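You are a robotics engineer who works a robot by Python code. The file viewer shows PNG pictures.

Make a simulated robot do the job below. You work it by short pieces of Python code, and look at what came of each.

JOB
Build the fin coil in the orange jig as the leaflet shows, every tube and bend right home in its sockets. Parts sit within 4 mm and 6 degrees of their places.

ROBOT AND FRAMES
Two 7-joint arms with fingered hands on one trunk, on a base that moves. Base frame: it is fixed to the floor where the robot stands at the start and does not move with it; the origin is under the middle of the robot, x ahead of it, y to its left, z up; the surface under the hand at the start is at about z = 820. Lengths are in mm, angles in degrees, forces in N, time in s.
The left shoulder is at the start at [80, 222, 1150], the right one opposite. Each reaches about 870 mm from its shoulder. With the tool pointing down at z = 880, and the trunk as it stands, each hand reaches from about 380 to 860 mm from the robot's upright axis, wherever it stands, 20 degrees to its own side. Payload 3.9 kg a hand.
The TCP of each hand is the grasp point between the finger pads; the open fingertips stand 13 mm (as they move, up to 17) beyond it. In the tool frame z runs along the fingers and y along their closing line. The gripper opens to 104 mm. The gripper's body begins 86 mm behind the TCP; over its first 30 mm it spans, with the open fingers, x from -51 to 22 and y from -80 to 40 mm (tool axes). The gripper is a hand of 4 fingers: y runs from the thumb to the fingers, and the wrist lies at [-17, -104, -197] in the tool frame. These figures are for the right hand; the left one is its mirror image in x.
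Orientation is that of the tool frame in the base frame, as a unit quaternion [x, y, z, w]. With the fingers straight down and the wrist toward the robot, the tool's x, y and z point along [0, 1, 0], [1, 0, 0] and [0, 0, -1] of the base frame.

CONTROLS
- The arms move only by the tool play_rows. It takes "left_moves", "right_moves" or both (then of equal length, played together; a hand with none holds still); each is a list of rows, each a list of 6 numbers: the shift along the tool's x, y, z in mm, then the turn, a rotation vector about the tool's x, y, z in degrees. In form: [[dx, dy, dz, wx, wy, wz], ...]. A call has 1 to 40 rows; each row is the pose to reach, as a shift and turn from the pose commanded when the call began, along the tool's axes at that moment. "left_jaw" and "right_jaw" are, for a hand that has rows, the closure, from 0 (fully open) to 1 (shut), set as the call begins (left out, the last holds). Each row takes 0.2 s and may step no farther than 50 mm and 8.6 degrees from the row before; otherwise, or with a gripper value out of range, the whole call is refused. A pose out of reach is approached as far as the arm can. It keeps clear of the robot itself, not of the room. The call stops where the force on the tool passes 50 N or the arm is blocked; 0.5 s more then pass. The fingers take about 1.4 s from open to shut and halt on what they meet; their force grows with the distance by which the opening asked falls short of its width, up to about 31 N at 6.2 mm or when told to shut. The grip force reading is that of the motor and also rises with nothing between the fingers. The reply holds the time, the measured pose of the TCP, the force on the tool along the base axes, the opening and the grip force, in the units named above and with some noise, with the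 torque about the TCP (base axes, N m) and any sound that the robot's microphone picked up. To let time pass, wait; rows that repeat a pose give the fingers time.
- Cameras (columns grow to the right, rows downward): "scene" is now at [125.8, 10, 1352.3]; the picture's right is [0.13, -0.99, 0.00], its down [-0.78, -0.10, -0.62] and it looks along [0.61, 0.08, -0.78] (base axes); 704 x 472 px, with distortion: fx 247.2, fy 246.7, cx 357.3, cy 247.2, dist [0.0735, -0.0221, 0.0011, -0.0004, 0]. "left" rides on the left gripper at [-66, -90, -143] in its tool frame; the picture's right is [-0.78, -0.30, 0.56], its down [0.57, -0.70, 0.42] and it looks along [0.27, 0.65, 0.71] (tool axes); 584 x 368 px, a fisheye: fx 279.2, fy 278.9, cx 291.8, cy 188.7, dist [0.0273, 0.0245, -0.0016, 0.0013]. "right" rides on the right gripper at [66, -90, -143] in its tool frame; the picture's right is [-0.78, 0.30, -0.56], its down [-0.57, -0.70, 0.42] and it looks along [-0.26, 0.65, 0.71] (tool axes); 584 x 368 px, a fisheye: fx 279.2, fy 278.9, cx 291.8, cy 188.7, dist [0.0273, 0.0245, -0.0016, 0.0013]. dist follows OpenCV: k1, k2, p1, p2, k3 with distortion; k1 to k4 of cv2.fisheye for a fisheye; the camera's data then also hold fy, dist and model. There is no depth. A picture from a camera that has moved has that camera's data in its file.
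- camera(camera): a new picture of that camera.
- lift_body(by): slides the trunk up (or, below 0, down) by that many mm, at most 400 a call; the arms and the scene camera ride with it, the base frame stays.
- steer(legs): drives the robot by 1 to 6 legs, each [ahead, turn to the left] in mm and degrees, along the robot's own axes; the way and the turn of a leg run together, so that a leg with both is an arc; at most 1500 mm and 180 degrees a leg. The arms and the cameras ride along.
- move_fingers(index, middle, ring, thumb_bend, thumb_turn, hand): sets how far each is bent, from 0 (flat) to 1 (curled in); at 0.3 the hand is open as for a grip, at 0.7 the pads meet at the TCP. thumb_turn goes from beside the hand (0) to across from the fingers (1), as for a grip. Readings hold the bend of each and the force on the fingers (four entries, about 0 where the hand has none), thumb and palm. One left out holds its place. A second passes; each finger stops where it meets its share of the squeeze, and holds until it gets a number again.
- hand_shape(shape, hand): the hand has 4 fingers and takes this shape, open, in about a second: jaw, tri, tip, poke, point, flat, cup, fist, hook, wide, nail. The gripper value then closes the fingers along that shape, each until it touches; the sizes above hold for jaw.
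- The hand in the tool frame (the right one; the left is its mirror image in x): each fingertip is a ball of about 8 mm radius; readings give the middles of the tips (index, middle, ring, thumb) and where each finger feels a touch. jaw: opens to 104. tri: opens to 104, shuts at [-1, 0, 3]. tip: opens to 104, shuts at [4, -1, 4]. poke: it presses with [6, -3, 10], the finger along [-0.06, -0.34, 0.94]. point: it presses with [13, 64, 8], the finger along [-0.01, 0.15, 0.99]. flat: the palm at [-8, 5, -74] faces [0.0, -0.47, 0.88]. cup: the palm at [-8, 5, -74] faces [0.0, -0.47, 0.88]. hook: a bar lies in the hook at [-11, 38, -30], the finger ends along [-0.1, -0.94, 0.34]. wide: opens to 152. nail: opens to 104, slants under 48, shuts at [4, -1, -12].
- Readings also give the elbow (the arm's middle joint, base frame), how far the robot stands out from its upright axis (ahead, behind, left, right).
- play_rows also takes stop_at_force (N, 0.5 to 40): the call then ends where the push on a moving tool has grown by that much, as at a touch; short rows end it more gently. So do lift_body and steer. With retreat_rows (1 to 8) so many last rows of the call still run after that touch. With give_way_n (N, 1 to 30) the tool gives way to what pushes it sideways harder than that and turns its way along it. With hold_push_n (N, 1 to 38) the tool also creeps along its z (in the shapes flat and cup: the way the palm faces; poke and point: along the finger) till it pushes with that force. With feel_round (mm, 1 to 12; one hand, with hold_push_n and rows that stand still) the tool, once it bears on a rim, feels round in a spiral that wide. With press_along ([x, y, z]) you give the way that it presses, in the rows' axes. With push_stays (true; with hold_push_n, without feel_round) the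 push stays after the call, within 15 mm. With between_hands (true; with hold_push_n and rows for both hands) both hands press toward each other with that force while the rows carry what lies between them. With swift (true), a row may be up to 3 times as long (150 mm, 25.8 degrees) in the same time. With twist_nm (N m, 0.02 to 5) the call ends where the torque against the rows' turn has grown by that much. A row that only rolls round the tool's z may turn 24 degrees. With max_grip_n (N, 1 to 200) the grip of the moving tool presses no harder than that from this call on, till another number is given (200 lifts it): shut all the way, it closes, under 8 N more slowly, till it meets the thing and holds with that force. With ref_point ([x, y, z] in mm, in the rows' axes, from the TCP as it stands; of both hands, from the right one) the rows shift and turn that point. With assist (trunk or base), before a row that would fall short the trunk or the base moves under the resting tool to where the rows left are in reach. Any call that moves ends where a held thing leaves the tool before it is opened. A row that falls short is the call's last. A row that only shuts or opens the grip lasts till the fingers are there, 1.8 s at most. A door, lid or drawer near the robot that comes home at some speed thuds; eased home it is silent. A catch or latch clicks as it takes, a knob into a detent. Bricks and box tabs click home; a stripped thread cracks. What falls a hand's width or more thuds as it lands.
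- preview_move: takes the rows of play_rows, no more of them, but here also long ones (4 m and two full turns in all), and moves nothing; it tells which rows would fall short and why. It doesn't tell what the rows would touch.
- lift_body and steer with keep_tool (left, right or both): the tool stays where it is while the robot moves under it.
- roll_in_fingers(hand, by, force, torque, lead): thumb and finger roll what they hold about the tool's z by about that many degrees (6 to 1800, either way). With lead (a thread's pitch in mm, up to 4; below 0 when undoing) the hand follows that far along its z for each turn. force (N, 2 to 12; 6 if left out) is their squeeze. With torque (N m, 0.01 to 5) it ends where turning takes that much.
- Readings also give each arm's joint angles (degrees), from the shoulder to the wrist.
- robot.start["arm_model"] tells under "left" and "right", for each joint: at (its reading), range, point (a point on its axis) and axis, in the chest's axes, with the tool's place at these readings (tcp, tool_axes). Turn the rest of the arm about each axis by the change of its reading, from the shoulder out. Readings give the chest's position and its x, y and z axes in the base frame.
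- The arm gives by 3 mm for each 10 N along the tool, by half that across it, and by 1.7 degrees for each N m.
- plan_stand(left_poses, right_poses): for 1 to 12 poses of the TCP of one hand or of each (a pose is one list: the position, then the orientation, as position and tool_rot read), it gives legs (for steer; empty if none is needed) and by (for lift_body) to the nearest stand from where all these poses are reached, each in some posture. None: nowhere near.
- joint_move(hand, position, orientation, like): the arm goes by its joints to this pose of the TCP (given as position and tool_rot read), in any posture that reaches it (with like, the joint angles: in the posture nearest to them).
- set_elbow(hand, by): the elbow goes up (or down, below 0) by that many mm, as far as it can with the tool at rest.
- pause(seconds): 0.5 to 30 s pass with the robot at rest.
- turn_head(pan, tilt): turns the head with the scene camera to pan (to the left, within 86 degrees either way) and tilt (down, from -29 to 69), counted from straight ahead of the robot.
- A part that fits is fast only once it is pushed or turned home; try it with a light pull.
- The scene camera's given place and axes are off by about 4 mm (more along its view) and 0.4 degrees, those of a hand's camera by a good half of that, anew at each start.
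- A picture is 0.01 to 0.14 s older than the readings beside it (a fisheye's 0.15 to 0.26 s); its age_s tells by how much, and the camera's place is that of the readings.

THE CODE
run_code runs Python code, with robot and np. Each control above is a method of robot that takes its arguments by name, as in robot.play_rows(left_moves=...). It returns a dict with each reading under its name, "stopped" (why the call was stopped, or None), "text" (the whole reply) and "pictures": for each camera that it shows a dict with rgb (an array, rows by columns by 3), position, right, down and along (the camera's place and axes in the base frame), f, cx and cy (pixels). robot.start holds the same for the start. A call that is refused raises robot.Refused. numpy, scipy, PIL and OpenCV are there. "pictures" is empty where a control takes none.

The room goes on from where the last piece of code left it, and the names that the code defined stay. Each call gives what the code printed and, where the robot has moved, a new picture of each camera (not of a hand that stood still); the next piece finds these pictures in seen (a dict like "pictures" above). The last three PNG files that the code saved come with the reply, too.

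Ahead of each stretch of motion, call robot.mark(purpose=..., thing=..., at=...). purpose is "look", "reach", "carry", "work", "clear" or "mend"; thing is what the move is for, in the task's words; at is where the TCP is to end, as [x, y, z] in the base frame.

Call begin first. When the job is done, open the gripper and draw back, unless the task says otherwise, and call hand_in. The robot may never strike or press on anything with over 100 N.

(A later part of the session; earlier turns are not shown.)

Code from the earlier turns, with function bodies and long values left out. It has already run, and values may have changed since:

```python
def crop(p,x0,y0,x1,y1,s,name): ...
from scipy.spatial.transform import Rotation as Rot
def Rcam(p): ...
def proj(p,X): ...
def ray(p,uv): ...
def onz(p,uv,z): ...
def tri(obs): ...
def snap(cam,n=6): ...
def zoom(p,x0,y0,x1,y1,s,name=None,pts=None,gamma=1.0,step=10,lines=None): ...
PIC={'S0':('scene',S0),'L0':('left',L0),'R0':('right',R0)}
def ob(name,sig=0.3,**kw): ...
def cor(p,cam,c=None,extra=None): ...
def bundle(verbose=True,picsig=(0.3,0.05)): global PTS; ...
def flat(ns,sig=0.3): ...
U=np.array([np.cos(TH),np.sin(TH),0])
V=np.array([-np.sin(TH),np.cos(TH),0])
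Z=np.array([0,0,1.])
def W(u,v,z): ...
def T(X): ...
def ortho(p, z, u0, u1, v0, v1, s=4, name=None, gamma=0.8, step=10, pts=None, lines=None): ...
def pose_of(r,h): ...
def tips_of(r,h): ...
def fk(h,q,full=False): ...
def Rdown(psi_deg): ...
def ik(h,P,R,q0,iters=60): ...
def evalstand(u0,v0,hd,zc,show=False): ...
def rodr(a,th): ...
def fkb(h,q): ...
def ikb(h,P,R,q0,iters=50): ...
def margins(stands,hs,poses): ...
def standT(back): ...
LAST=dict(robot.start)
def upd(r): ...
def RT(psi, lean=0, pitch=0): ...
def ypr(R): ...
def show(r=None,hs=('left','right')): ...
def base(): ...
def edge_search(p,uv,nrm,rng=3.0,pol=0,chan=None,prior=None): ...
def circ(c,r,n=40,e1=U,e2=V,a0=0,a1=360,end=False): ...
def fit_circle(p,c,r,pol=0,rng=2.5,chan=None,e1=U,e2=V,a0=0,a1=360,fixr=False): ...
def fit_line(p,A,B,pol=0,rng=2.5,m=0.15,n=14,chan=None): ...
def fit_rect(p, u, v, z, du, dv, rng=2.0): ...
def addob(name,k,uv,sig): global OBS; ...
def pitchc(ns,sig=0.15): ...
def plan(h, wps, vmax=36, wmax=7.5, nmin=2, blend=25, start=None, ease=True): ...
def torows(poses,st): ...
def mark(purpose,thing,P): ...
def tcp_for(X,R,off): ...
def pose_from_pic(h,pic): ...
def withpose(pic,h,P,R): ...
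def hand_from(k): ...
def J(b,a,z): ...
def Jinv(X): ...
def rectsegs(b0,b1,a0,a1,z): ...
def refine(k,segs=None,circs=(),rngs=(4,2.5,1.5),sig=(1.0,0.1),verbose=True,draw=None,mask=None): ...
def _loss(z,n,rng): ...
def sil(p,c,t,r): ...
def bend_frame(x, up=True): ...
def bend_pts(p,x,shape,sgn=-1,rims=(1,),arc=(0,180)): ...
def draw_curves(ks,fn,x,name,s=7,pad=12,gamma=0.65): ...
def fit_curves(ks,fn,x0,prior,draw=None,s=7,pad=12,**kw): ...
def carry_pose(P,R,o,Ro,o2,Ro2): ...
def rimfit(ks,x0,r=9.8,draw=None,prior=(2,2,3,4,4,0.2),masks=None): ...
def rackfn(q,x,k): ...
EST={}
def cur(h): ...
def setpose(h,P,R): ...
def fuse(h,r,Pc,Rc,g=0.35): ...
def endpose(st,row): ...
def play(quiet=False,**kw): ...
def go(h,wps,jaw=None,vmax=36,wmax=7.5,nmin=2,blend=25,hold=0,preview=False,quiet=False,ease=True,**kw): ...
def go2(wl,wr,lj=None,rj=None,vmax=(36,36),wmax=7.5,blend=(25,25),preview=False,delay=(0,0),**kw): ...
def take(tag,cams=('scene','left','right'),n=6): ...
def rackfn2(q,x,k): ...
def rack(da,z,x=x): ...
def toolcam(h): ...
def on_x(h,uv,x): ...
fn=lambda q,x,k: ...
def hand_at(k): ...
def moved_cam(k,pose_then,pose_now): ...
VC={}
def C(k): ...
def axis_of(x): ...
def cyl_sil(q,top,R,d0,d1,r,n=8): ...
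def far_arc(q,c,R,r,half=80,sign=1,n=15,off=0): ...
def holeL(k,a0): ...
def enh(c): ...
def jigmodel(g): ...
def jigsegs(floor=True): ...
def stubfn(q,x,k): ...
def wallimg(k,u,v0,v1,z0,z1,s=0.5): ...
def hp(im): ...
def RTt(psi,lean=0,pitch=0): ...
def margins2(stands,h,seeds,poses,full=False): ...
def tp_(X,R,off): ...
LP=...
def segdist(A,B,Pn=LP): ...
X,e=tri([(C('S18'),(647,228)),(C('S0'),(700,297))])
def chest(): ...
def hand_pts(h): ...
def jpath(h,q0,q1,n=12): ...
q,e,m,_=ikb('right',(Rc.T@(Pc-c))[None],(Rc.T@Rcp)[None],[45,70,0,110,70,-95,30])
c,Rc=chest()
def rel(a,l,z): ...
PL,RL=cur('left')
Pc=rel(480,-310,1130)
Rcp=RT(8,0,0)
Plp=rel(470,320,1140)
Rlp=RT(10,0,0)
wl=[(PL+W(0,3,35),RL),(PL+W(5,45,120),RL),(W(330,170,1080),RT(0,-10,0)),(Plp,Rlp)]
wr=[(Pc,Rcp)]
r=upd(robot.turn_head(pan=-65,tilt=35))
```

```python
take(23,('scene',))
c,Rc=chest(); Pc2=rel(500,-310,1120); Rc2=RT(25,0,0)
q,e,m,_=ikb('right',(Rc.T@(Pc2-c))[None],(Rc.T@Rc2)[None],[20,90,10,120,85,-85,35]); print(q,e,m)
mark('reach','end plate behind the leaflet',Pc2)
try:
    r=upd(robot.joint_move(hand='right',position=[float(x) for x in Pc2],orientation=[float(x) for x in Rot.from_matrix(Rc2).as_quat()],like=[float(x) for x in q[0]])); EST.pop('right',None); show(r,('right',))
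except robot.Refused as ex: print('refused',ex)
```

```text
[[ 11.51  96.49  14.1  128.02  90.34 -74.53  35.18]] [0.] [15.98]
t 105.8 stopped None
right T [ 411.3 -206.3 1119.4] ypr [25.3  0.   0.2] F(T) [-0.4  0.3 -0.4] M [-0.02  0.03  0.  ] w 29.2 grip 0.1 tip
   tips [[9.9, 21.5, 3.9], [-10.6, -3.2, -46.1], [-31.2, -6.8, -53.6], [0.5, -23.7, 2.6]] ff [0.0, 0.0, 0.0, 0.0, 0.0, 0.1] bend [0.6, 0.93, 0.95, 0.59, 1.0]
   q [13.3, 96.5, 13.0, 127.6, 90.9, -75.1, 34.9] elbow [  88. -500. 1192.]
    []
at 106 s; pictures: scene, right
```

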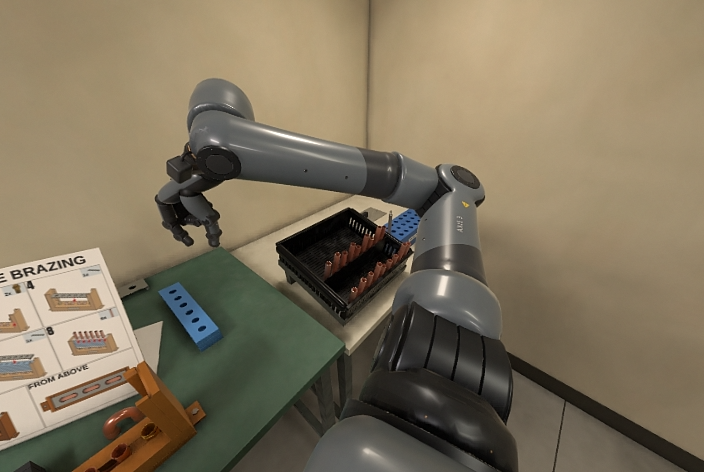

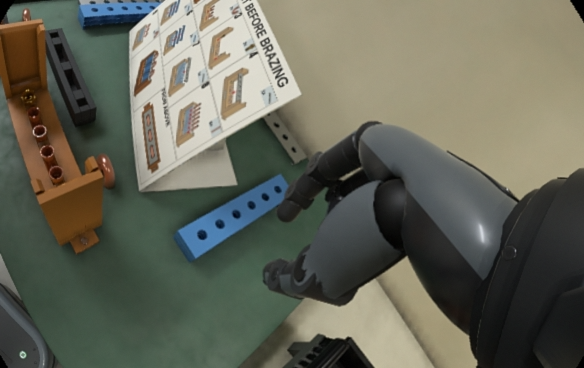

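```python
for a,b in(((700,312),(328.5,264.5)),((697,375),(355,291))):
    X,e=tri([(C('S18'),a),(C('S23'),b)]); print(T(X),e)
def drive(legs,**kw):
    r=upd(robot.steer(legs=legs,**kw)); EST.clear(); print(r['stopped'],base(),r['robot x, y, heading']); return r
b0,h0=base(); d=np.array([-60,-135])-b0[:2]; dirn=np.degrees(np.arctan2(d[1],d[0])); legs=[[0,float(dirn-h0)],[float(np.linalg.norm(d)),0],[0,float(20-dirn)]]; print(legs)
if max(T(X)[2],900)<1060:
    mark('reach','end plate behind the leaflet',W(515,-255,1120))
    drive(legs)
    r=upd(robot.turn_head(pan=-8,tilt=50))
    r=upd(robot.hand_shape(shape='point',hand='right')); show()
```

```text
[ 356.38 -451.21  941.64] [array([-0. ,  0.1]), array([-0., -0.])]
[ 256.57 -446.45  908.97] [array([-0.1,  0.5]), array([-0.2, -0.2])]
[[0, -59.286367428485036], [131.62769465427857, 0], [0, 63.67636742848504]]
None (array([ -59.1, -135.7, 1144.5]), np.float64(19.18)) [-96.8, -112.1, 3.3]
t 116.0 stopped None
left T [ 278.1  320.8 1139.9] ypr [13.8  0.   0. ] F(T) [-0.6  0.2 -1. ] M [0.   0.02 0.  ] w 31.4 grip 0.0 tip
   tips [[-9.1, 21.4, 3.1], [10.8, -4.3, -46.4], [30.7, -6.5, -53.3], [-0.1, -22.5, 1.8]] ff [0.0, 0.0, 0.1, 0.0, 0.1, 0.0] bend [0.59, 0.93, 0.95, 0.57, 1.0]
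   q [20.4, 74.9, 19.2, 131.9, 80.1, -99.9, 37.3] elbow [ -77.  387. 1096.]
right T [ 514.4 -263.9 1119.7] ypr [28.8 -0.1 -0.1] F(T) [-0.2 -0.6  0.7] M [-0.02 -0.01 -0.02] w 0.0 grip 0.0 point
   tips [[12.4, 67.1, -1.7], [-10.8, -6.9, -50.6], [-30.2, -10.7, -55.5], [21.7, 30.7, -25.3]] ff [0.1, 0.1, 0.1, 0.0, 0.0, 0.0] bend [0.27, 0.96, 0.96, 0.92, 0.83]
   q [13.4, 96.6, 12.8, 127.7, 90.8, -75.0, 35.0] elbow [ 212. -575. 1192.]
    []
at 116 s; pictures: scene, right, left
```

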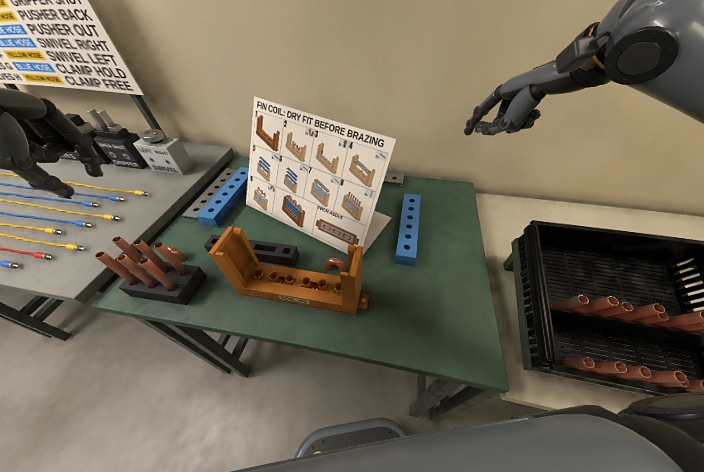

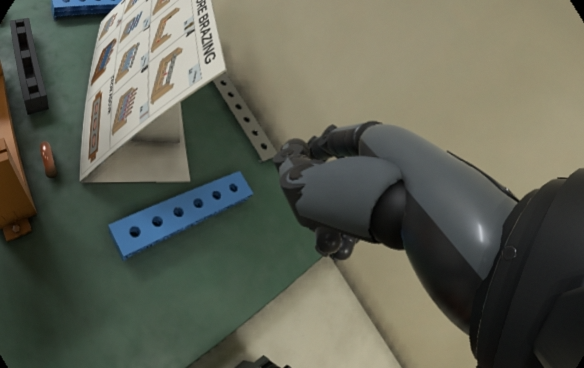

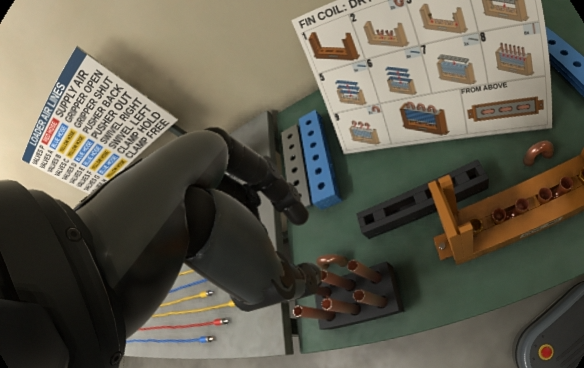

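```python
take(24); refine('S24',sig=(1.5,0.3),rngs=(5,3,1.5)); refine('L24'); refine('R24')
def plate_frame(x):
    # x: u,v,z(top), yaw (long axis heading from +v toward -u), roll about long axis, tilt about cross axis
    R=np.stack([U,V,Z],1)@Rot.from_euler('ZYX',[x[3],x[4],x[5]],degrees=True).as_matrix(); return W(*x[:3]),R
def plate_curves(x,dims,holes=range(6),edges='FNLR',n=14,spans=None):
    o,R=plate_frame(x); eb,ea,ez=R.T; hw,hl,hr=dims; cs=[circ(o+(i-2.5)*38*ea,hr,17,eb,ea,end=True) for i in holes]
    L=lambda b0,a0,b1,a1,m:np.linspace(o+b0*eb+a0*ea,o+b1*eb+a1*ea,m)
    for e in edges:
        if e in 'FN':
            g=1 if e=='F' else -1
            for a0,a1 in (spans or [(-120,120)]): cs.append(L(g*hw,a0,g*hw,a1,n))
        else:
            g=1 if e=='L' else -1; cs.append(L(-hw+4,g*hl,hw-4,g*hl,7))
    return cs
def stackfn(q,x,k): return plate_curves(x[:6],x[6:9])
x,sd=fit_curves(['R21','R22','R24','S24','L20','S0'],stackfn,[585,-150,856,90,0,0,25.5,126,8],[4,4,0.7,2,0.01,0.01,1,1,0.5],draw='a.png',rngs=(4,3,2,1.3)); print(x,sd); XS=x.copy()
def g2fn(q,x,k):
    hs={'R21':range(6),'R22':range(2),'R24':range(5),'R10':range(2),'S24':range(1)}[k]
    return plate_curves(x[:6],XS[6:9],hs,'NR' if k!='R21' else 'NRL',spans=[(-120,-120+38*len(hs))])
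x,sd=fit_curves(['R21','R22','R24','R10','S24'],g2fn,[822,5.5,832,0,0,0],[4,4,0.7,2,0.01,0.01],draw='b.png',rngs=(4,3,2,1.3)); print(x,sd); XG2=x.copy()
```

```text
S24 ex [-0.22  0.19 -0.1  -0.04  0.02  0.01] inl 150 / 193 med 0.17
L24 ex [ 0.62 -0.14  0.62  0.03 -0.08 -0.02] inl 117 / 141 med 0.12
R24 ex [ 0.16  0.35  0.24 -0.    0.05 -0.02] inl 44 / 50 med 0.15
[ 585.62 -151.98  854.67   89.38   -0.     -0.     25.31  126.16    7.95] [0.14 0.07 0.15 0.06 0.01 0.01 0.11 0.18 0.07]
[822.76   5.7  831.56  -0.94   0.     0.  ] [0.54 0.27 0.43 0.22 0.01 0.01]
at 116 s; pictures: a.png, b.png
```

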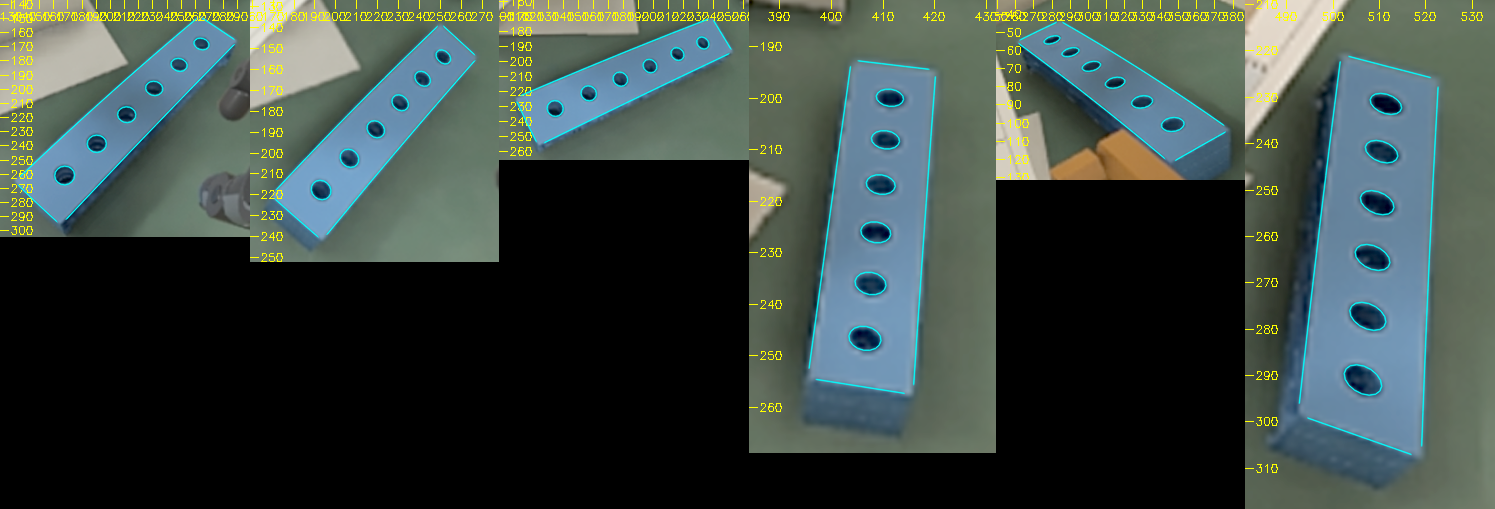

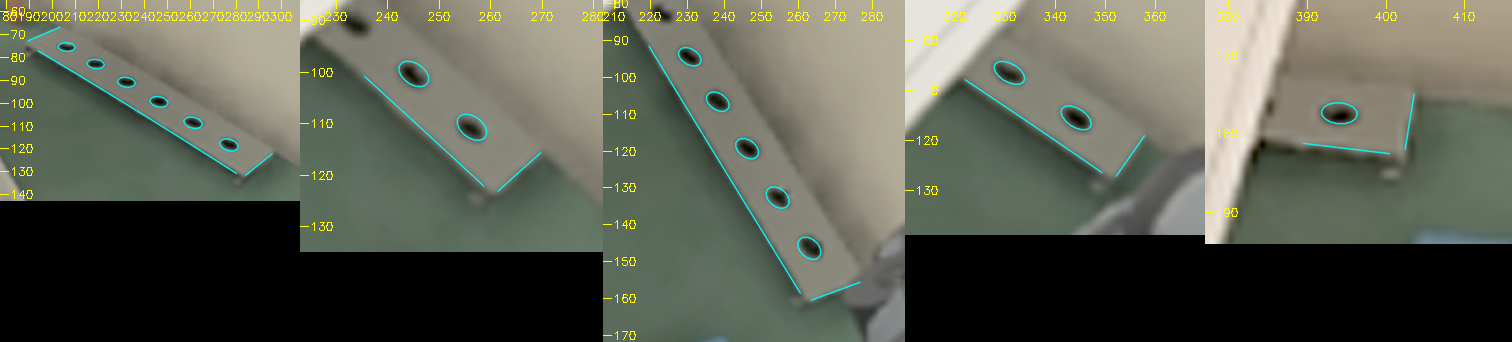

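```python
setpose('right',*hand_from('R24'))
Rd=RT(30,0,9); TIP=np.array([12.4,67.1,-1.7])
o,R=plate_frame(XG2); H0=o-95*R[:,1]; print(T(H0))
Pd=tcp_for(H0+26*Z,Rd,TIP); print(T(Pd))
wps=[(W(700,-215,1000),Rd),(Pd+35*Z,Rd),(Pd,Rd)]
r=go('right',wps,preview=True)
if r['text'].startswith('every'):
    mark('reach','end plate behind the leaflet',Pd-24*Z)
    go('right',wps,vmax=38)
    take(25,('scene','right'))
    fn=lambda q,x,k: plate_curves(x,XS[6:9])
    zoom(PIC['R25'][1],60,0,380,260,4.5,'a.png',gamma=0.6,step=20,lines=[proj(C('R25'),c) for c in fn(0,XG2,0)],pts=proj(C('R25'),tips_of(LAST,'right')[0]))
    zoom(PIC['S25'][1],365,140,435,200,14,'b.png',gamma=0.6,lines=[proj(C('S25'),c) for c in fn(0,XG2,0)],pts=proj(C('S25'),tips_of(LAST,'right')[0]))
```

```text
[821.21 -89.29 831.56]
[ 769.78 -133.3   866.38]
13 every row is in reach
right fingertips at the last pose, as now bent (base frame): [[765.0, -305.0, 858.0], [709.0, -344.0, 918.0], [711.0, -363.0, 923.0], [734.0, -305.0, 886.0]]
t 119.1 stopped None
right T [ 769.7 -132.5  866.6] ypr [30.  -0.2  9.1] F(T) [-0.3  0.2 -0.2] M [-0.01 -0.01  0.02] w 96.2 grip 0.0 point
   tips [[13.4, 62.9, 0.4], [-10.4, -7.0, -56.1], [-29.7, -10.6, -61.5], [19.5, 29.5, -26.0]] ff [0.0, 0.0, 0.0, 0.0, 0.1, 0.1] bend [0.3, 1.0, 1.0, 1.0, 0.87]
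   q [69.8, 30.7, -48.5, 34.3, 64.8, -60.6, 2.0] elbow [ 375. -288. 1099.]
    ["right joints allow a turn about the tool's z of: [50.0, 0.0]"]
at 119 s; pictures: scene, right, a.png, b.png
```

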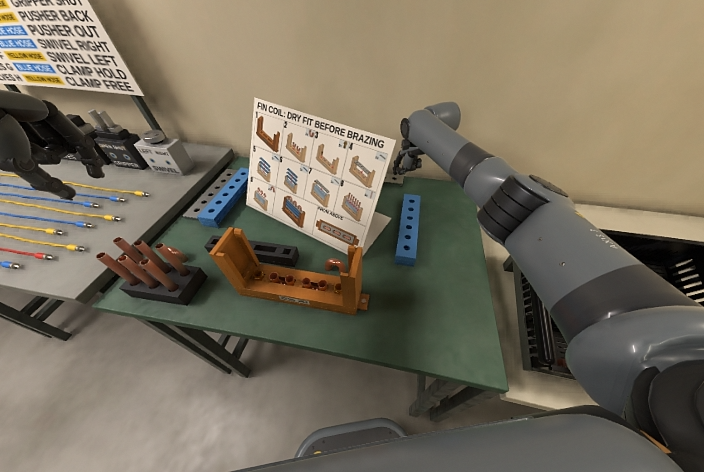

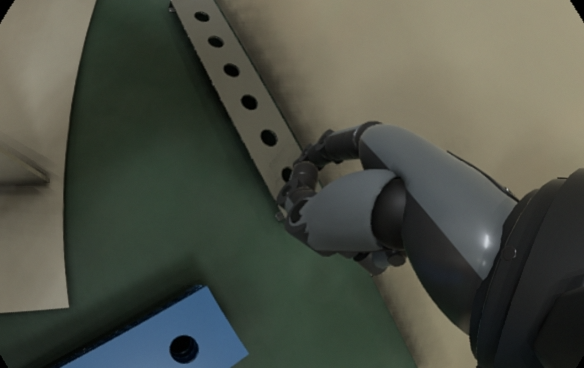

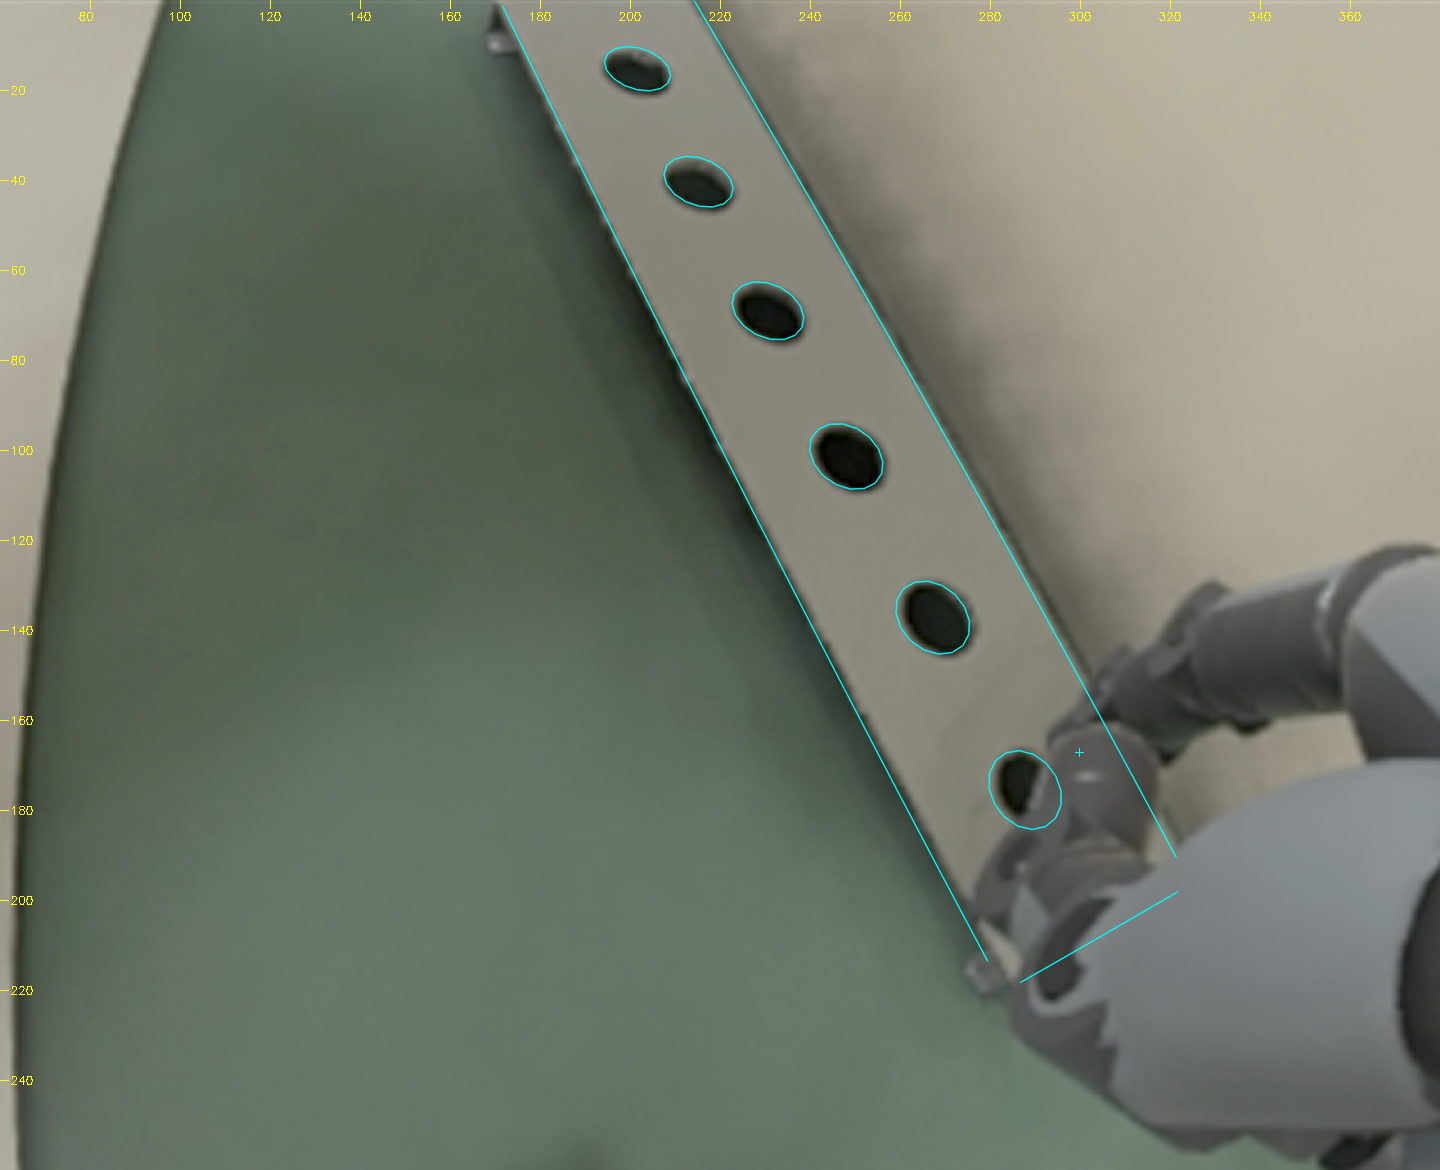

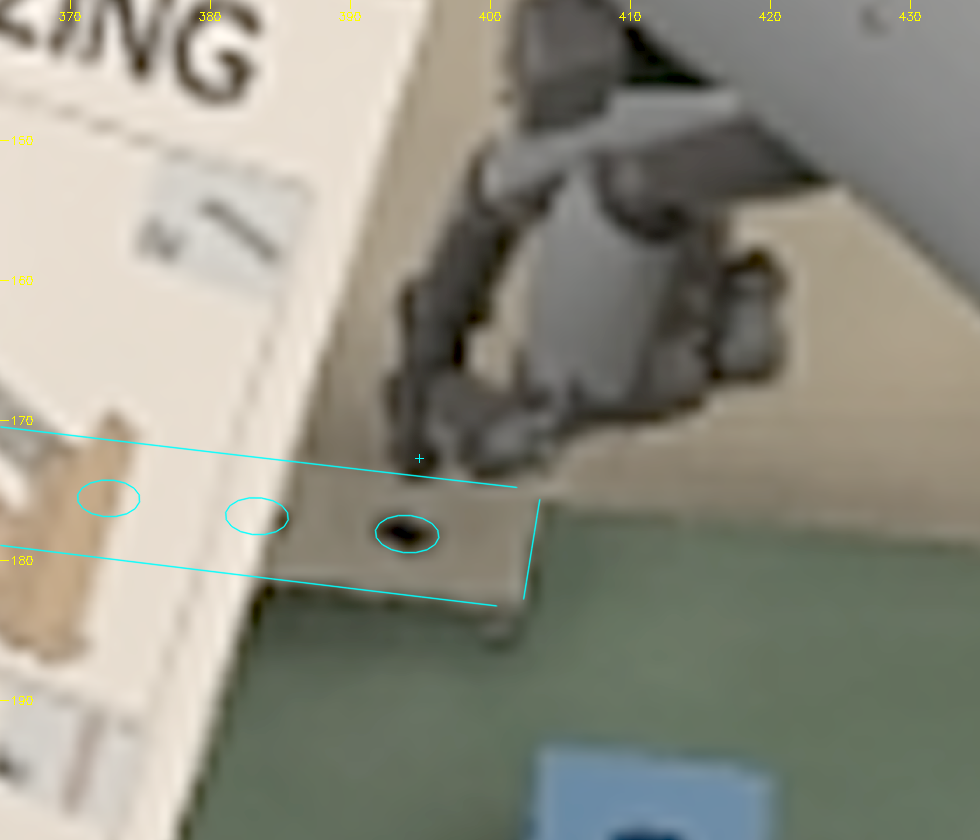

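```python
TIP=np.array([13.0,62.9,0.4])
Pd=tcp_for(H0+2.5*Z+W(-1.0,-0.8,0),Rd,TIP); print(T(Pd))
go('right',[(Pd+10*Z,Rd)],vmax=10,quiet=True)
go('right',[(Pd,Rd)],vmax=3,stop_at_force=3)
print(T(tips_of(LAST,'right')[0]))
```

```text
[ 772.96 -132.38  844.3 ]
t 121.7 stopped None
right T [ 772.2 -131.4  843.4] ypr [30.   0.2  9. ] F(T) [ 0.  -0.9 -0.7] M [-0.01  0.02 -0.02] w 96.2 grip 0.0 point
   tips [[13.4, 62.9, 0.4], [-10.4, -7.0, -56.1], [-29.7, -10.6, -61.5], [19.5, 29.5, -26.0]] ff [0.2, 0.0, 0.1, 0.0, 0.1, 0.0] bend [0.3, 1.0, 1.0, 1.0, 0.87]
   q [76.4, 28.4, -72.3, 23.5, 89.5, -52.6, -2.4] elbow [ 378. -260. 1112.]
    ["right joints allow a turn about the tool's z of: [40.0, 0.0]"]
[819.21 -88.72 833.23]
at 122 s; pictures: scene, right
```

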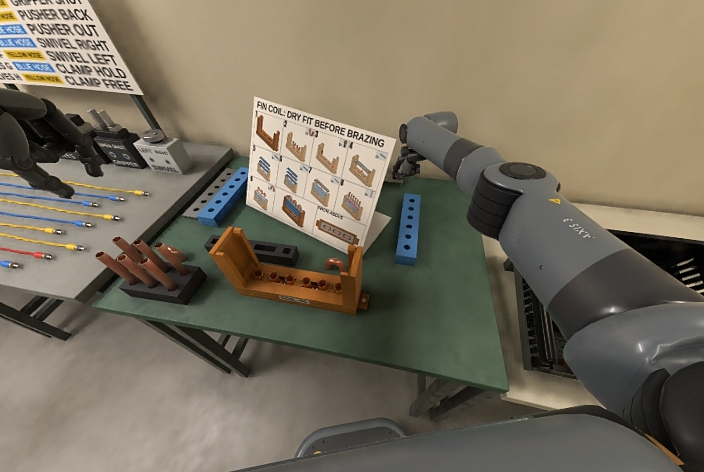

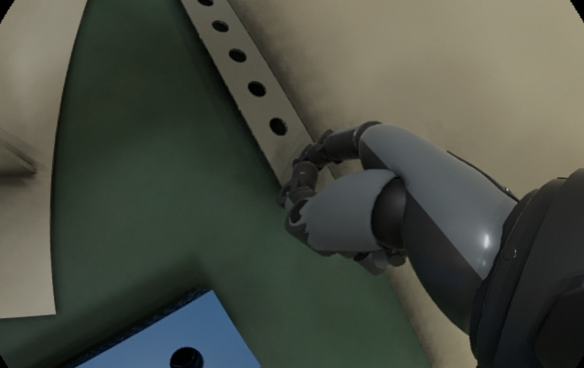

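```python
P_,R_=cur('right'); Pe=P_+W(-45,-165,0)
mark('work','end plate behind the leaflet',Pe)
go('right',[(P_+W(-28,-65,0),R_),(Pe,R_)],vmax=16,blend=40,give_way_n=None) if False else go('right',[(P_+W(-28,-65,0),R_),(Pe,R_)],vmax=16,blend=40)
```

```text
t 124.5 stopped None
right T [ 728.7 -297.   843.4] ypr [30.1  0.3  9. ] F(T) [0.  0.7 1.3] M [ 0.02 -0.03  0.01] w 0.3 grip 0.1 point
   tips [[13.4, 62.9, 0.4], [-10.4, -7.0, -56.1], [-29.7, -10.6, -61.5], [19.5, 29.5, -26.0]] ff [0.3, 0.1, 0.0, 0.0, 0.1, 0.0] bend [0.29, 1.0, 1.0, 1.0, 0.87]
   q [62.2, 66.3, -70.8, 68.7, 89.1, -48.4, 4.6] elbow [ 345. -459. 1129.]
    ['right_touch: [[7.0, 60.0, 2.3], -, -, -]', "right joints allow a turn about the tool's z of: [100.0, -30.0]"]
at 124 s; pictures: scene, right
```

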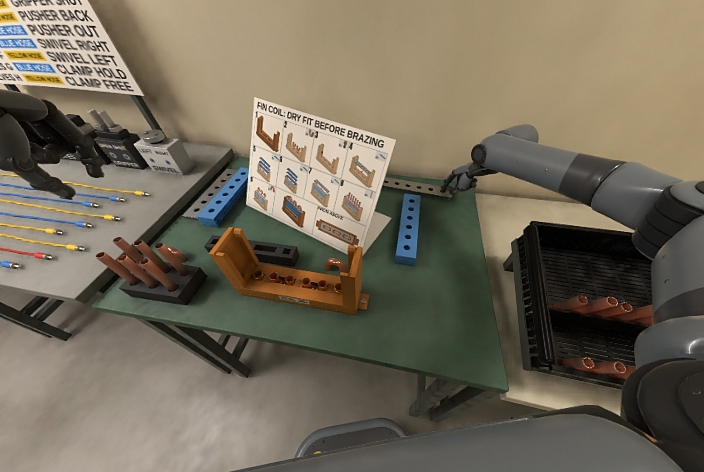

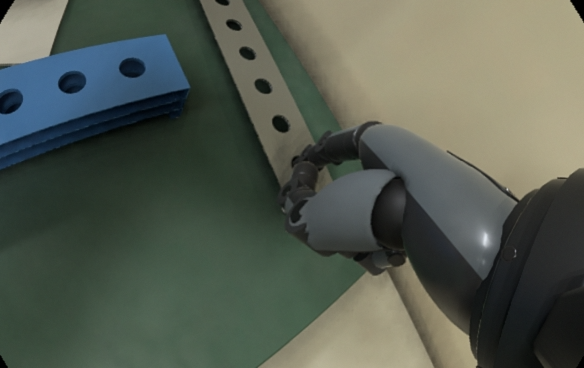

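```python
take(26,('scene','right')); refine('S26')
def g2fn(q,x,k): return plate_curves(x[:6],XS[6:9],range(1,6),'NF',spans=[(-70,110)])
x,sd=fit_curves(['R26','S26'],g2fn,[790,-160,831.6,-9,0,0],[6,6,0.5,4,0.01,0.01],rngs=(8,6,4,2,1.3),draw='b.png'); print(x,sd); XG2=x.copy()
zoom(PIC['R26'][1],0,20,210,190,7,'a.png',gamma=0.5)
```

```text
S26 ex [-0.13  0.33  0.01 -0.02  0.    0.03] inl 153 / 186 med 0.17
[ 788.72 -157.62  830.66   -6.19    0.     -0.  ] [0.3  0.26 0.32 0.14 0.01 0.01]
at 124 s; pictures: b.png, a.png
```

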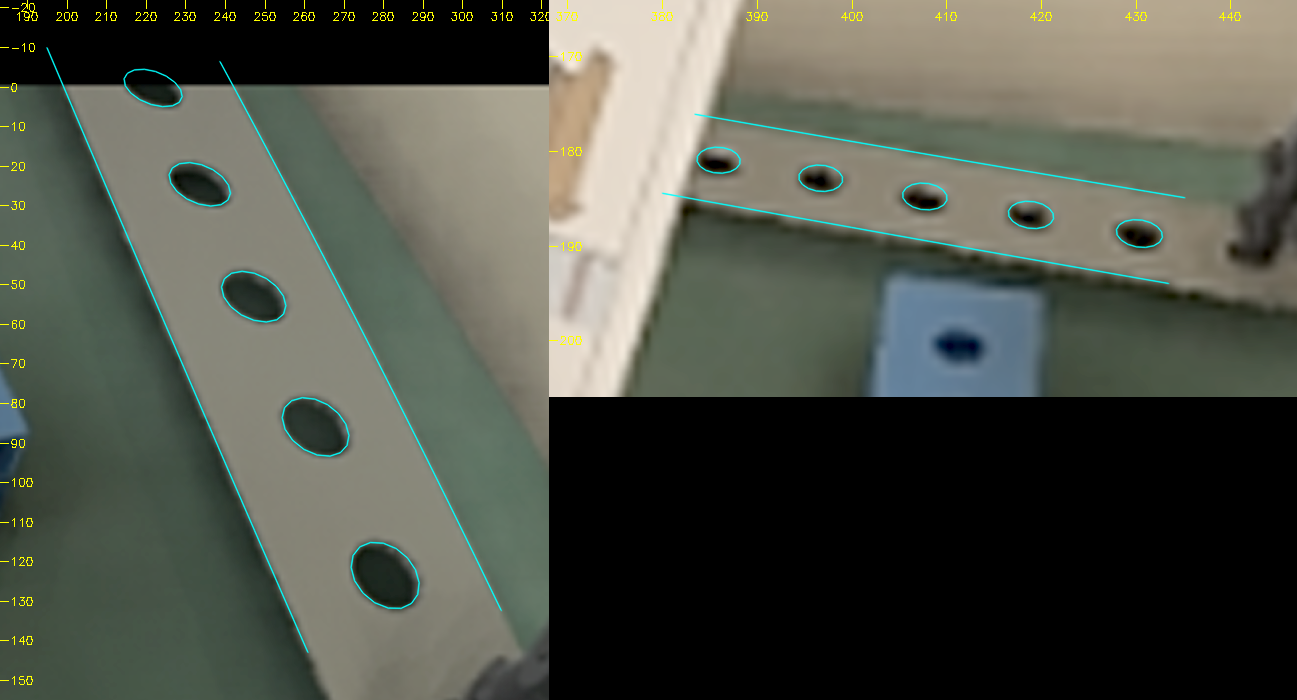

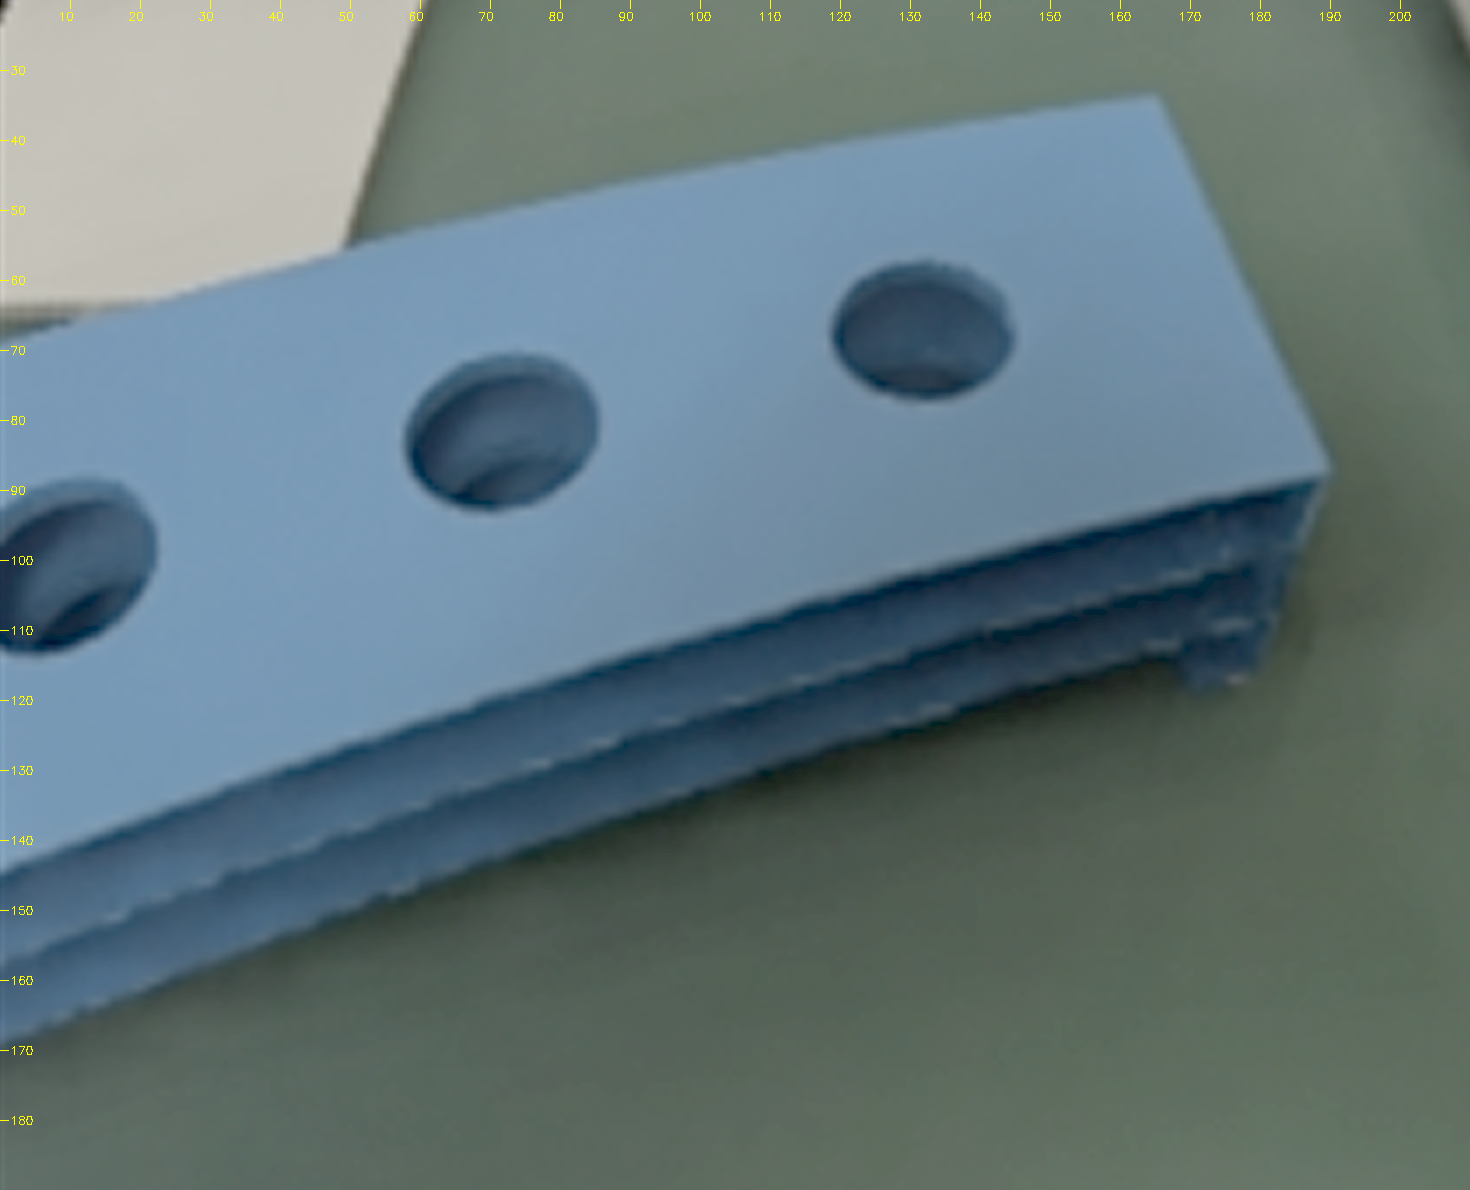

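```python
P_,R_=cur('right')
Rp=RT(-6.2,0,0); o,R=plate_frame(XG2); Pp=tcp_for(o*[1,1,0]+830.5*Z,Rp,[-0.5,-0.5,3.7]); print(T(Pp))
mark('reach','first end plate',Pp)
go('right',[(P_+22*Z,R_),(W(735,-215,900),RT(5,0,0))],vmax=20,blend=10,quiet=True)
r=upd(robot.hand_shape(shape='tri',hand='right'))
wps=[(Pp+W(-14,-6,50),Rp),(Pp+22*Z,Rp)]
r=go('right',wps+[(Pp,Rp)],preview=True)
if r['text'].startswith('every'):
    go('right',wps,jaw=0.40,vmax=16,wmax=3,blend=15)
    take(27,('scene','right')); refine('S27')
    def g2fn(q,x,k): return plate_curves(x[:6],XS[6:9],range(3,6) if k[0]=='R' else [0,1,4],'NFL' if k[0]=='R' else '',spans=[(30,120)])
    x,sd=fit_curves(['R27'],g2fn,XG2,[3,3,1.5,2,0.01,0.01],rngs=(5,4,2,1.3),draw='b.png',pad=60); print(x,sd)
    print(T(PIC['R27'][1]['tcp'][0]))
```

```text
[ 789.27 -157.18  834.2 ]
5 every row is in reach
right fingertips at the last pose, as now bent (base frame): [[776.0, -374.0, 831.0], [765.0, -395.0, 830.0], [699.0, -388.0, 889.0], [667.0, -341.0, 831.0]]
t 129.5 stopped None
right T [ 788.4 -158.3  856.4] ypr [-6.  -0.   0.2] F(T) [-0.2 -0.1 -0.3] M [ 0.01 -0.03  0.01] w 62.5 grip 0.0 tri
   tips [[10.3, 39.1, 4.8], [-10.3, 39.0, 4.4], [-30.0, -7.3, -54.9], [-0.2, -39.5, 2.6]] ff [0.1, 0.0, 0.0, 0.0, 0.1, 0.0] bend [0.46, 0.46, 0.95, 0.46, 0.99]
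   q [71.7, 42.3, -79.6, 52.9, 56.8, -53.7, 64.7] elbow [ 383. -336. 1109.]
    ["right joints allow a turn about the tool's z of: [30.0, -40.0]"]
S27 ex [-0.03  0.31 -0.12 -0.02  0.    0.02] inl 148 / 191 med 0.15
[ 788.74 -158.71  831.49   -6.25    0.     -0.  ] [0.32 0.15 0.42 0.18 0.01 0.01]
[ 788.6  -158.03  856.02]
at 129 s; pictures: scene, right, b.png
```

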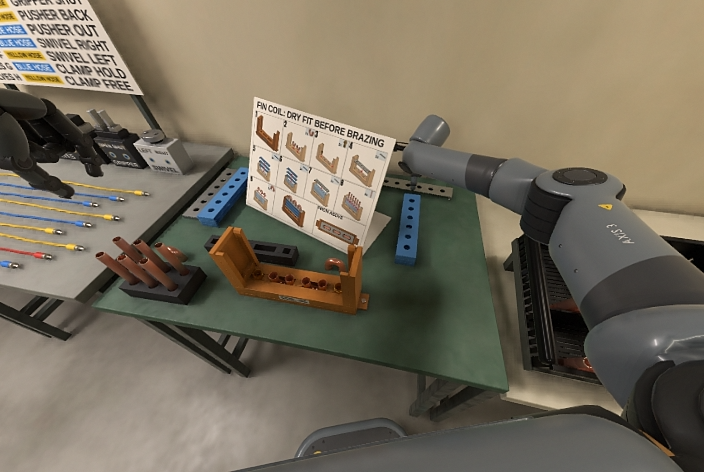

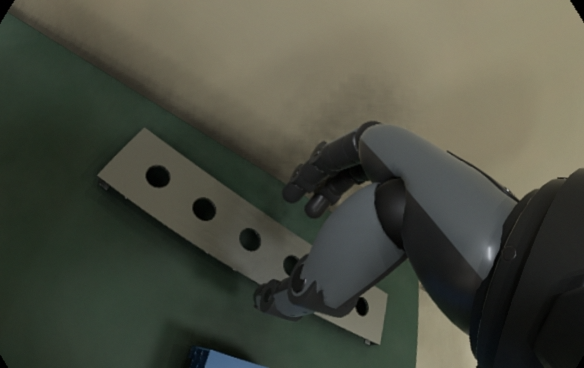

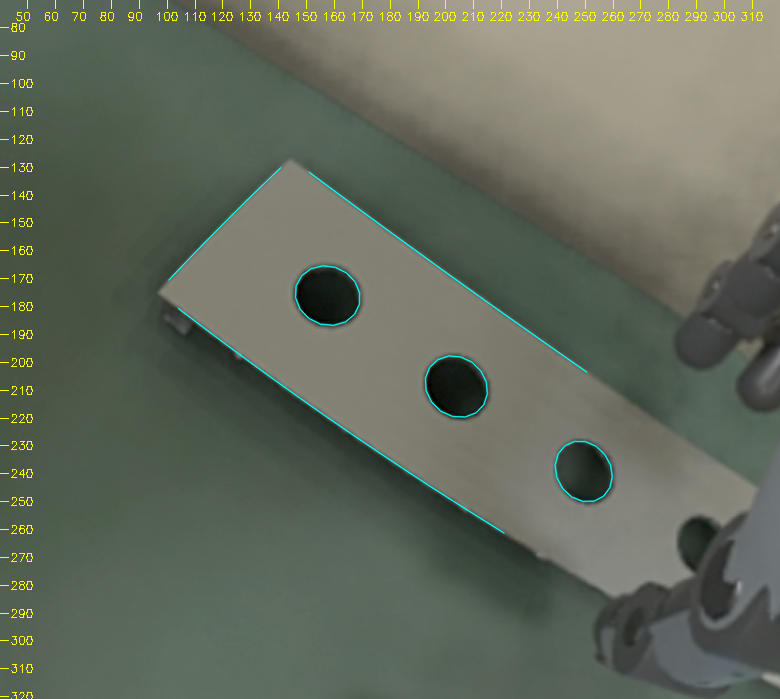

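```python
setpose('right',*PIC['R27'][1]['tcp']); XG2=x.copy()
Rp=RT(-6.25,0,-1.1); o,R=plate_frame(XG2); Pp=tcp_for(o*[1,1,0]+829.5*Z,Rp,[0,-0.3,3.7]); print(T(Pp))
go('right',[(Pp+7*Z,Rp)],vmax=10,quiet=True)
go('right',[(Pp,Rp)],vmax=2,stop_at_force=2.5)
```

```text
[ 788.97 -158.73  833.21]
t 131.9 stopped None
right T [ 788.3 -159.2  833.6] ypr [-6.4 -0.  -1.1] F(T) [ 0.2 -0.8 -1. ] M [-0.02  0.02  0.03] w 62.5 grip 0.1 tri
   tips [[10.3, 39.1, 4.8], [-10.3, 39.0, 4.4], [-30.0, -7.3, -54.9], [-0.2, -39.5, 2.6]] ff [0.0, 0.0, 0.0, 0.0, 0.1, 0.1] bend [0.46, 0.46, 0.95, 0.46, 0.99]
   q [69.8, 40.7, -80.3, 51.2, 53.7, -51.3, 67.4] elbow [ 379. -330. 1097.]
    ["right joints allow a turn about the tool's z of: [30.0, -40.0]"]
at 132 s; pictures: scene, right
```

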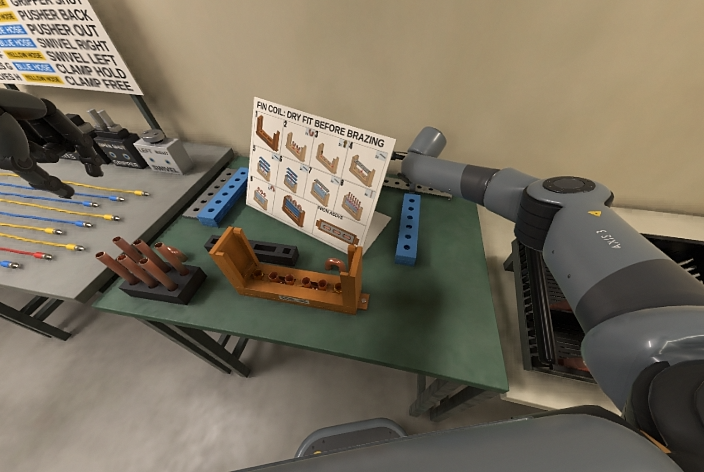

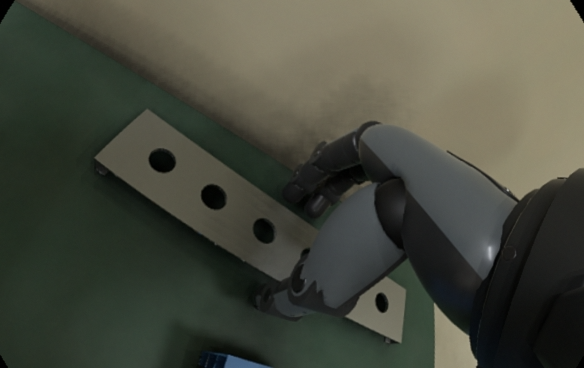

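```python
def tool_plate(h,x):
    # x: centre in tool axes, then small turns about tool x,y,z. Plate axes: eb=tool y, ea=tool x, ez=-tool z
    R=Rot.from_rotvec(np.radians(x[3:6])).as_matrix()@np.array([[0,1,0],[1,0,0],[0,0,-1.]]).T; return np.array(x[:3],float),R
def curves_at(o,R,holes,edges,spans,dims=None,n=12):
    eb,ea,ez=R.T; hw,hl,hr=DIM if dims is None else dims; cs=[circ(o+(i-2.5)*38*ea,hr,17,eb,ea,end=True) for i in holes]
    L=lambda b0,a0,b1,a1,m:np.linspace(o+b0*eb+a0*ea,o+b1*eb+a1*ea,m)
    for e in edges:
        if e in 'FN':
            g=1 if e=='F' else -1
            for a0,a1 in spans: cs.append(L(g*hw,a0,g*hw,a1,n))
        else:
            g=1 if e=='L' else -1; cs.append(L(-hw+4,g*hl,hw-4,g*hl,7))
    return cs
DIM=[25.3,126.1,8.1]
def fit_inhand(h,k,x0,draw='a.png',rngs=(6,4,2.5,1.3),prior=(3,3,3,5,5,5)):
    q=dict(toolcam(h)); q['rgb']=PIC[k][1]['rgb']; VC['tool']=q; s=1 if h=='right' else -1
    def fn(q,x,k_):
        o,R=tool_plate(h,x); hs=[5,4,3,0] if s>0 else [0,1,2,5]
        return curves_at(o,R,hs,'FNLR',[(s*30,s*120),(-s*100,-s*122)],n=9)
    return fit_curves(['tool'],fn,x0,prior,rngs=rngs,draw=draw,pad=15)
take(28,('right',))
x,sd=fit_inhand('right','R28',[0,0,2,0,0,0]); print(x,sd)
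```

```text
[-0.35 -1.04  1.46  1.38 -0.04 -0.21] [0.16 0.14 0.21 0.33 0.15 0.1 ]
at 132 s; pictures: a.png
```

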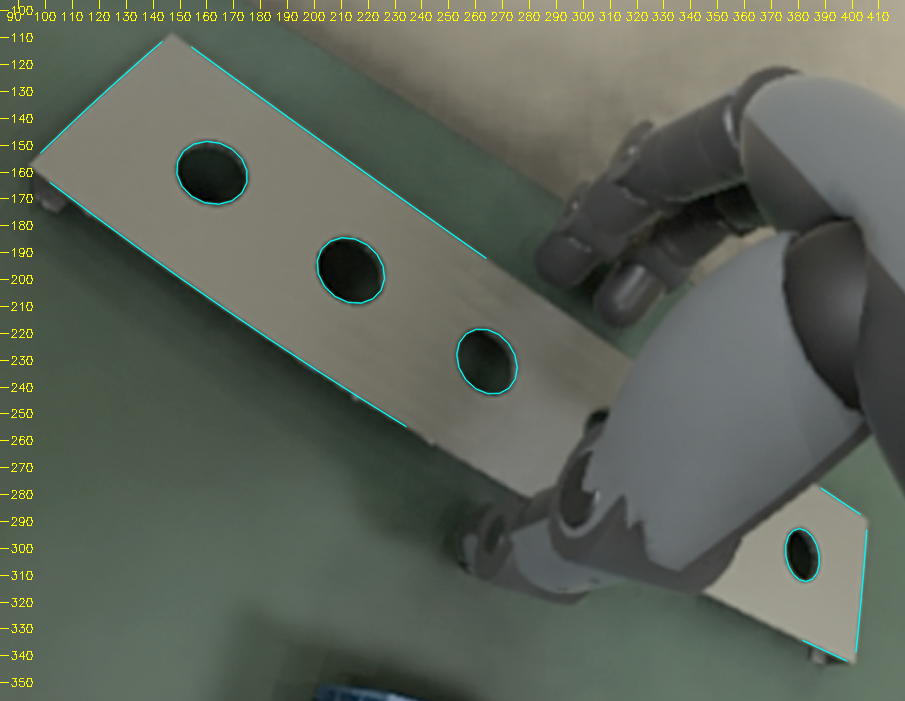

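```python
play(right_moves=[[0,-0.4,0,0,0,0]]*7,right_jaw=1.0,max_grip_n=18)
P_,R_=cur('right')
mark('carry','first end plate',J(0,0,880))
go('right',[(P_+14*Z,R_)],vmax=7)
take(29,('right',))
x,sd=fit_inhand('right','R29',x); print(x,sd)
```

```text
t 134.3 stopped None
right T [ 788.9 -158.3  832.5] ypr [-6.4 -0.  -1.1] F(T) [ 0.4  0.5 -0.5] M [-0.    0.04  0.01] w 41.2 grip 17.7 tri
   tips [[8.8, 25.9, 4.4], [-11.1, 25.9, 4.4], [-29.9, -6.9, -62.4], [0.5, -34.6, 2.7]] ff [9.8, 8.7, 0.1, 0.0, 19.5, 0.0] bend [0.56, 0.56, 1.0, 0.54, 1.0]
   q [69.7, 40.9, -80.3, 51.6, 53.6, -51.4, 67.6] elbow [ 378. -331. 1097.]
    ['left_mean force: [0.13, 0.0, 0.06]', 'right_mean force: [-0.12, 0.15, 0.12]', 'right_touch: [[8.9, 20.8, 3.7], [-10.4, 21.2, 4.4], -, [0.7, -29.6, 3.5]]', "right joints allow a turn about the tool's z of: [30.0, -40.0]"]
t 135.7 stopped stopped in row 4 (right hand): the held thing left the tool; the commanded pose is now the measured one
right T [ 789.4 -157.9  847.7] ypr [-6.4 -0.1 -1.3] F(T) [ 0.3 -0.8  0.5] M [-0.   -0.03 -0.01] w 12.6 grip 18.3 tri
   tips [[7.3, 7.4, 1.5], [-10.7, 7.2, 1.1], [-30.0, -4.2, -65.5], [0.6, -6.6, -1.2]] ff [3.5, 3.1, 0.0, 0.1, 6.0, 0.1] bend [0.71, 0.71, 1.0, 0.64, 1.0]
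   q [70.4, 42.3, -79.4, 53.7, 53.7, -52.9, 67.4] elbow [ 380. -340. 1106.]
    ['right_touch: [[6.2, 0.6, 2.4], [-10.9, 0.9, 0.6], -, [1.1, -1.1, -0.7]]', "right joints allow a turn about the tool's z of: [30.0, -40.0]", 'stopped in row 4 (right hand): the held thing left the tool; the commanded pose is now the measured one']
[-2.79 -0.47  1.31 10.34  1.9  -0.51] [0.17 0.4  0.56 0.76 0.3  0.3 ]
at 136 s; pictures: scene, right, a.png
```

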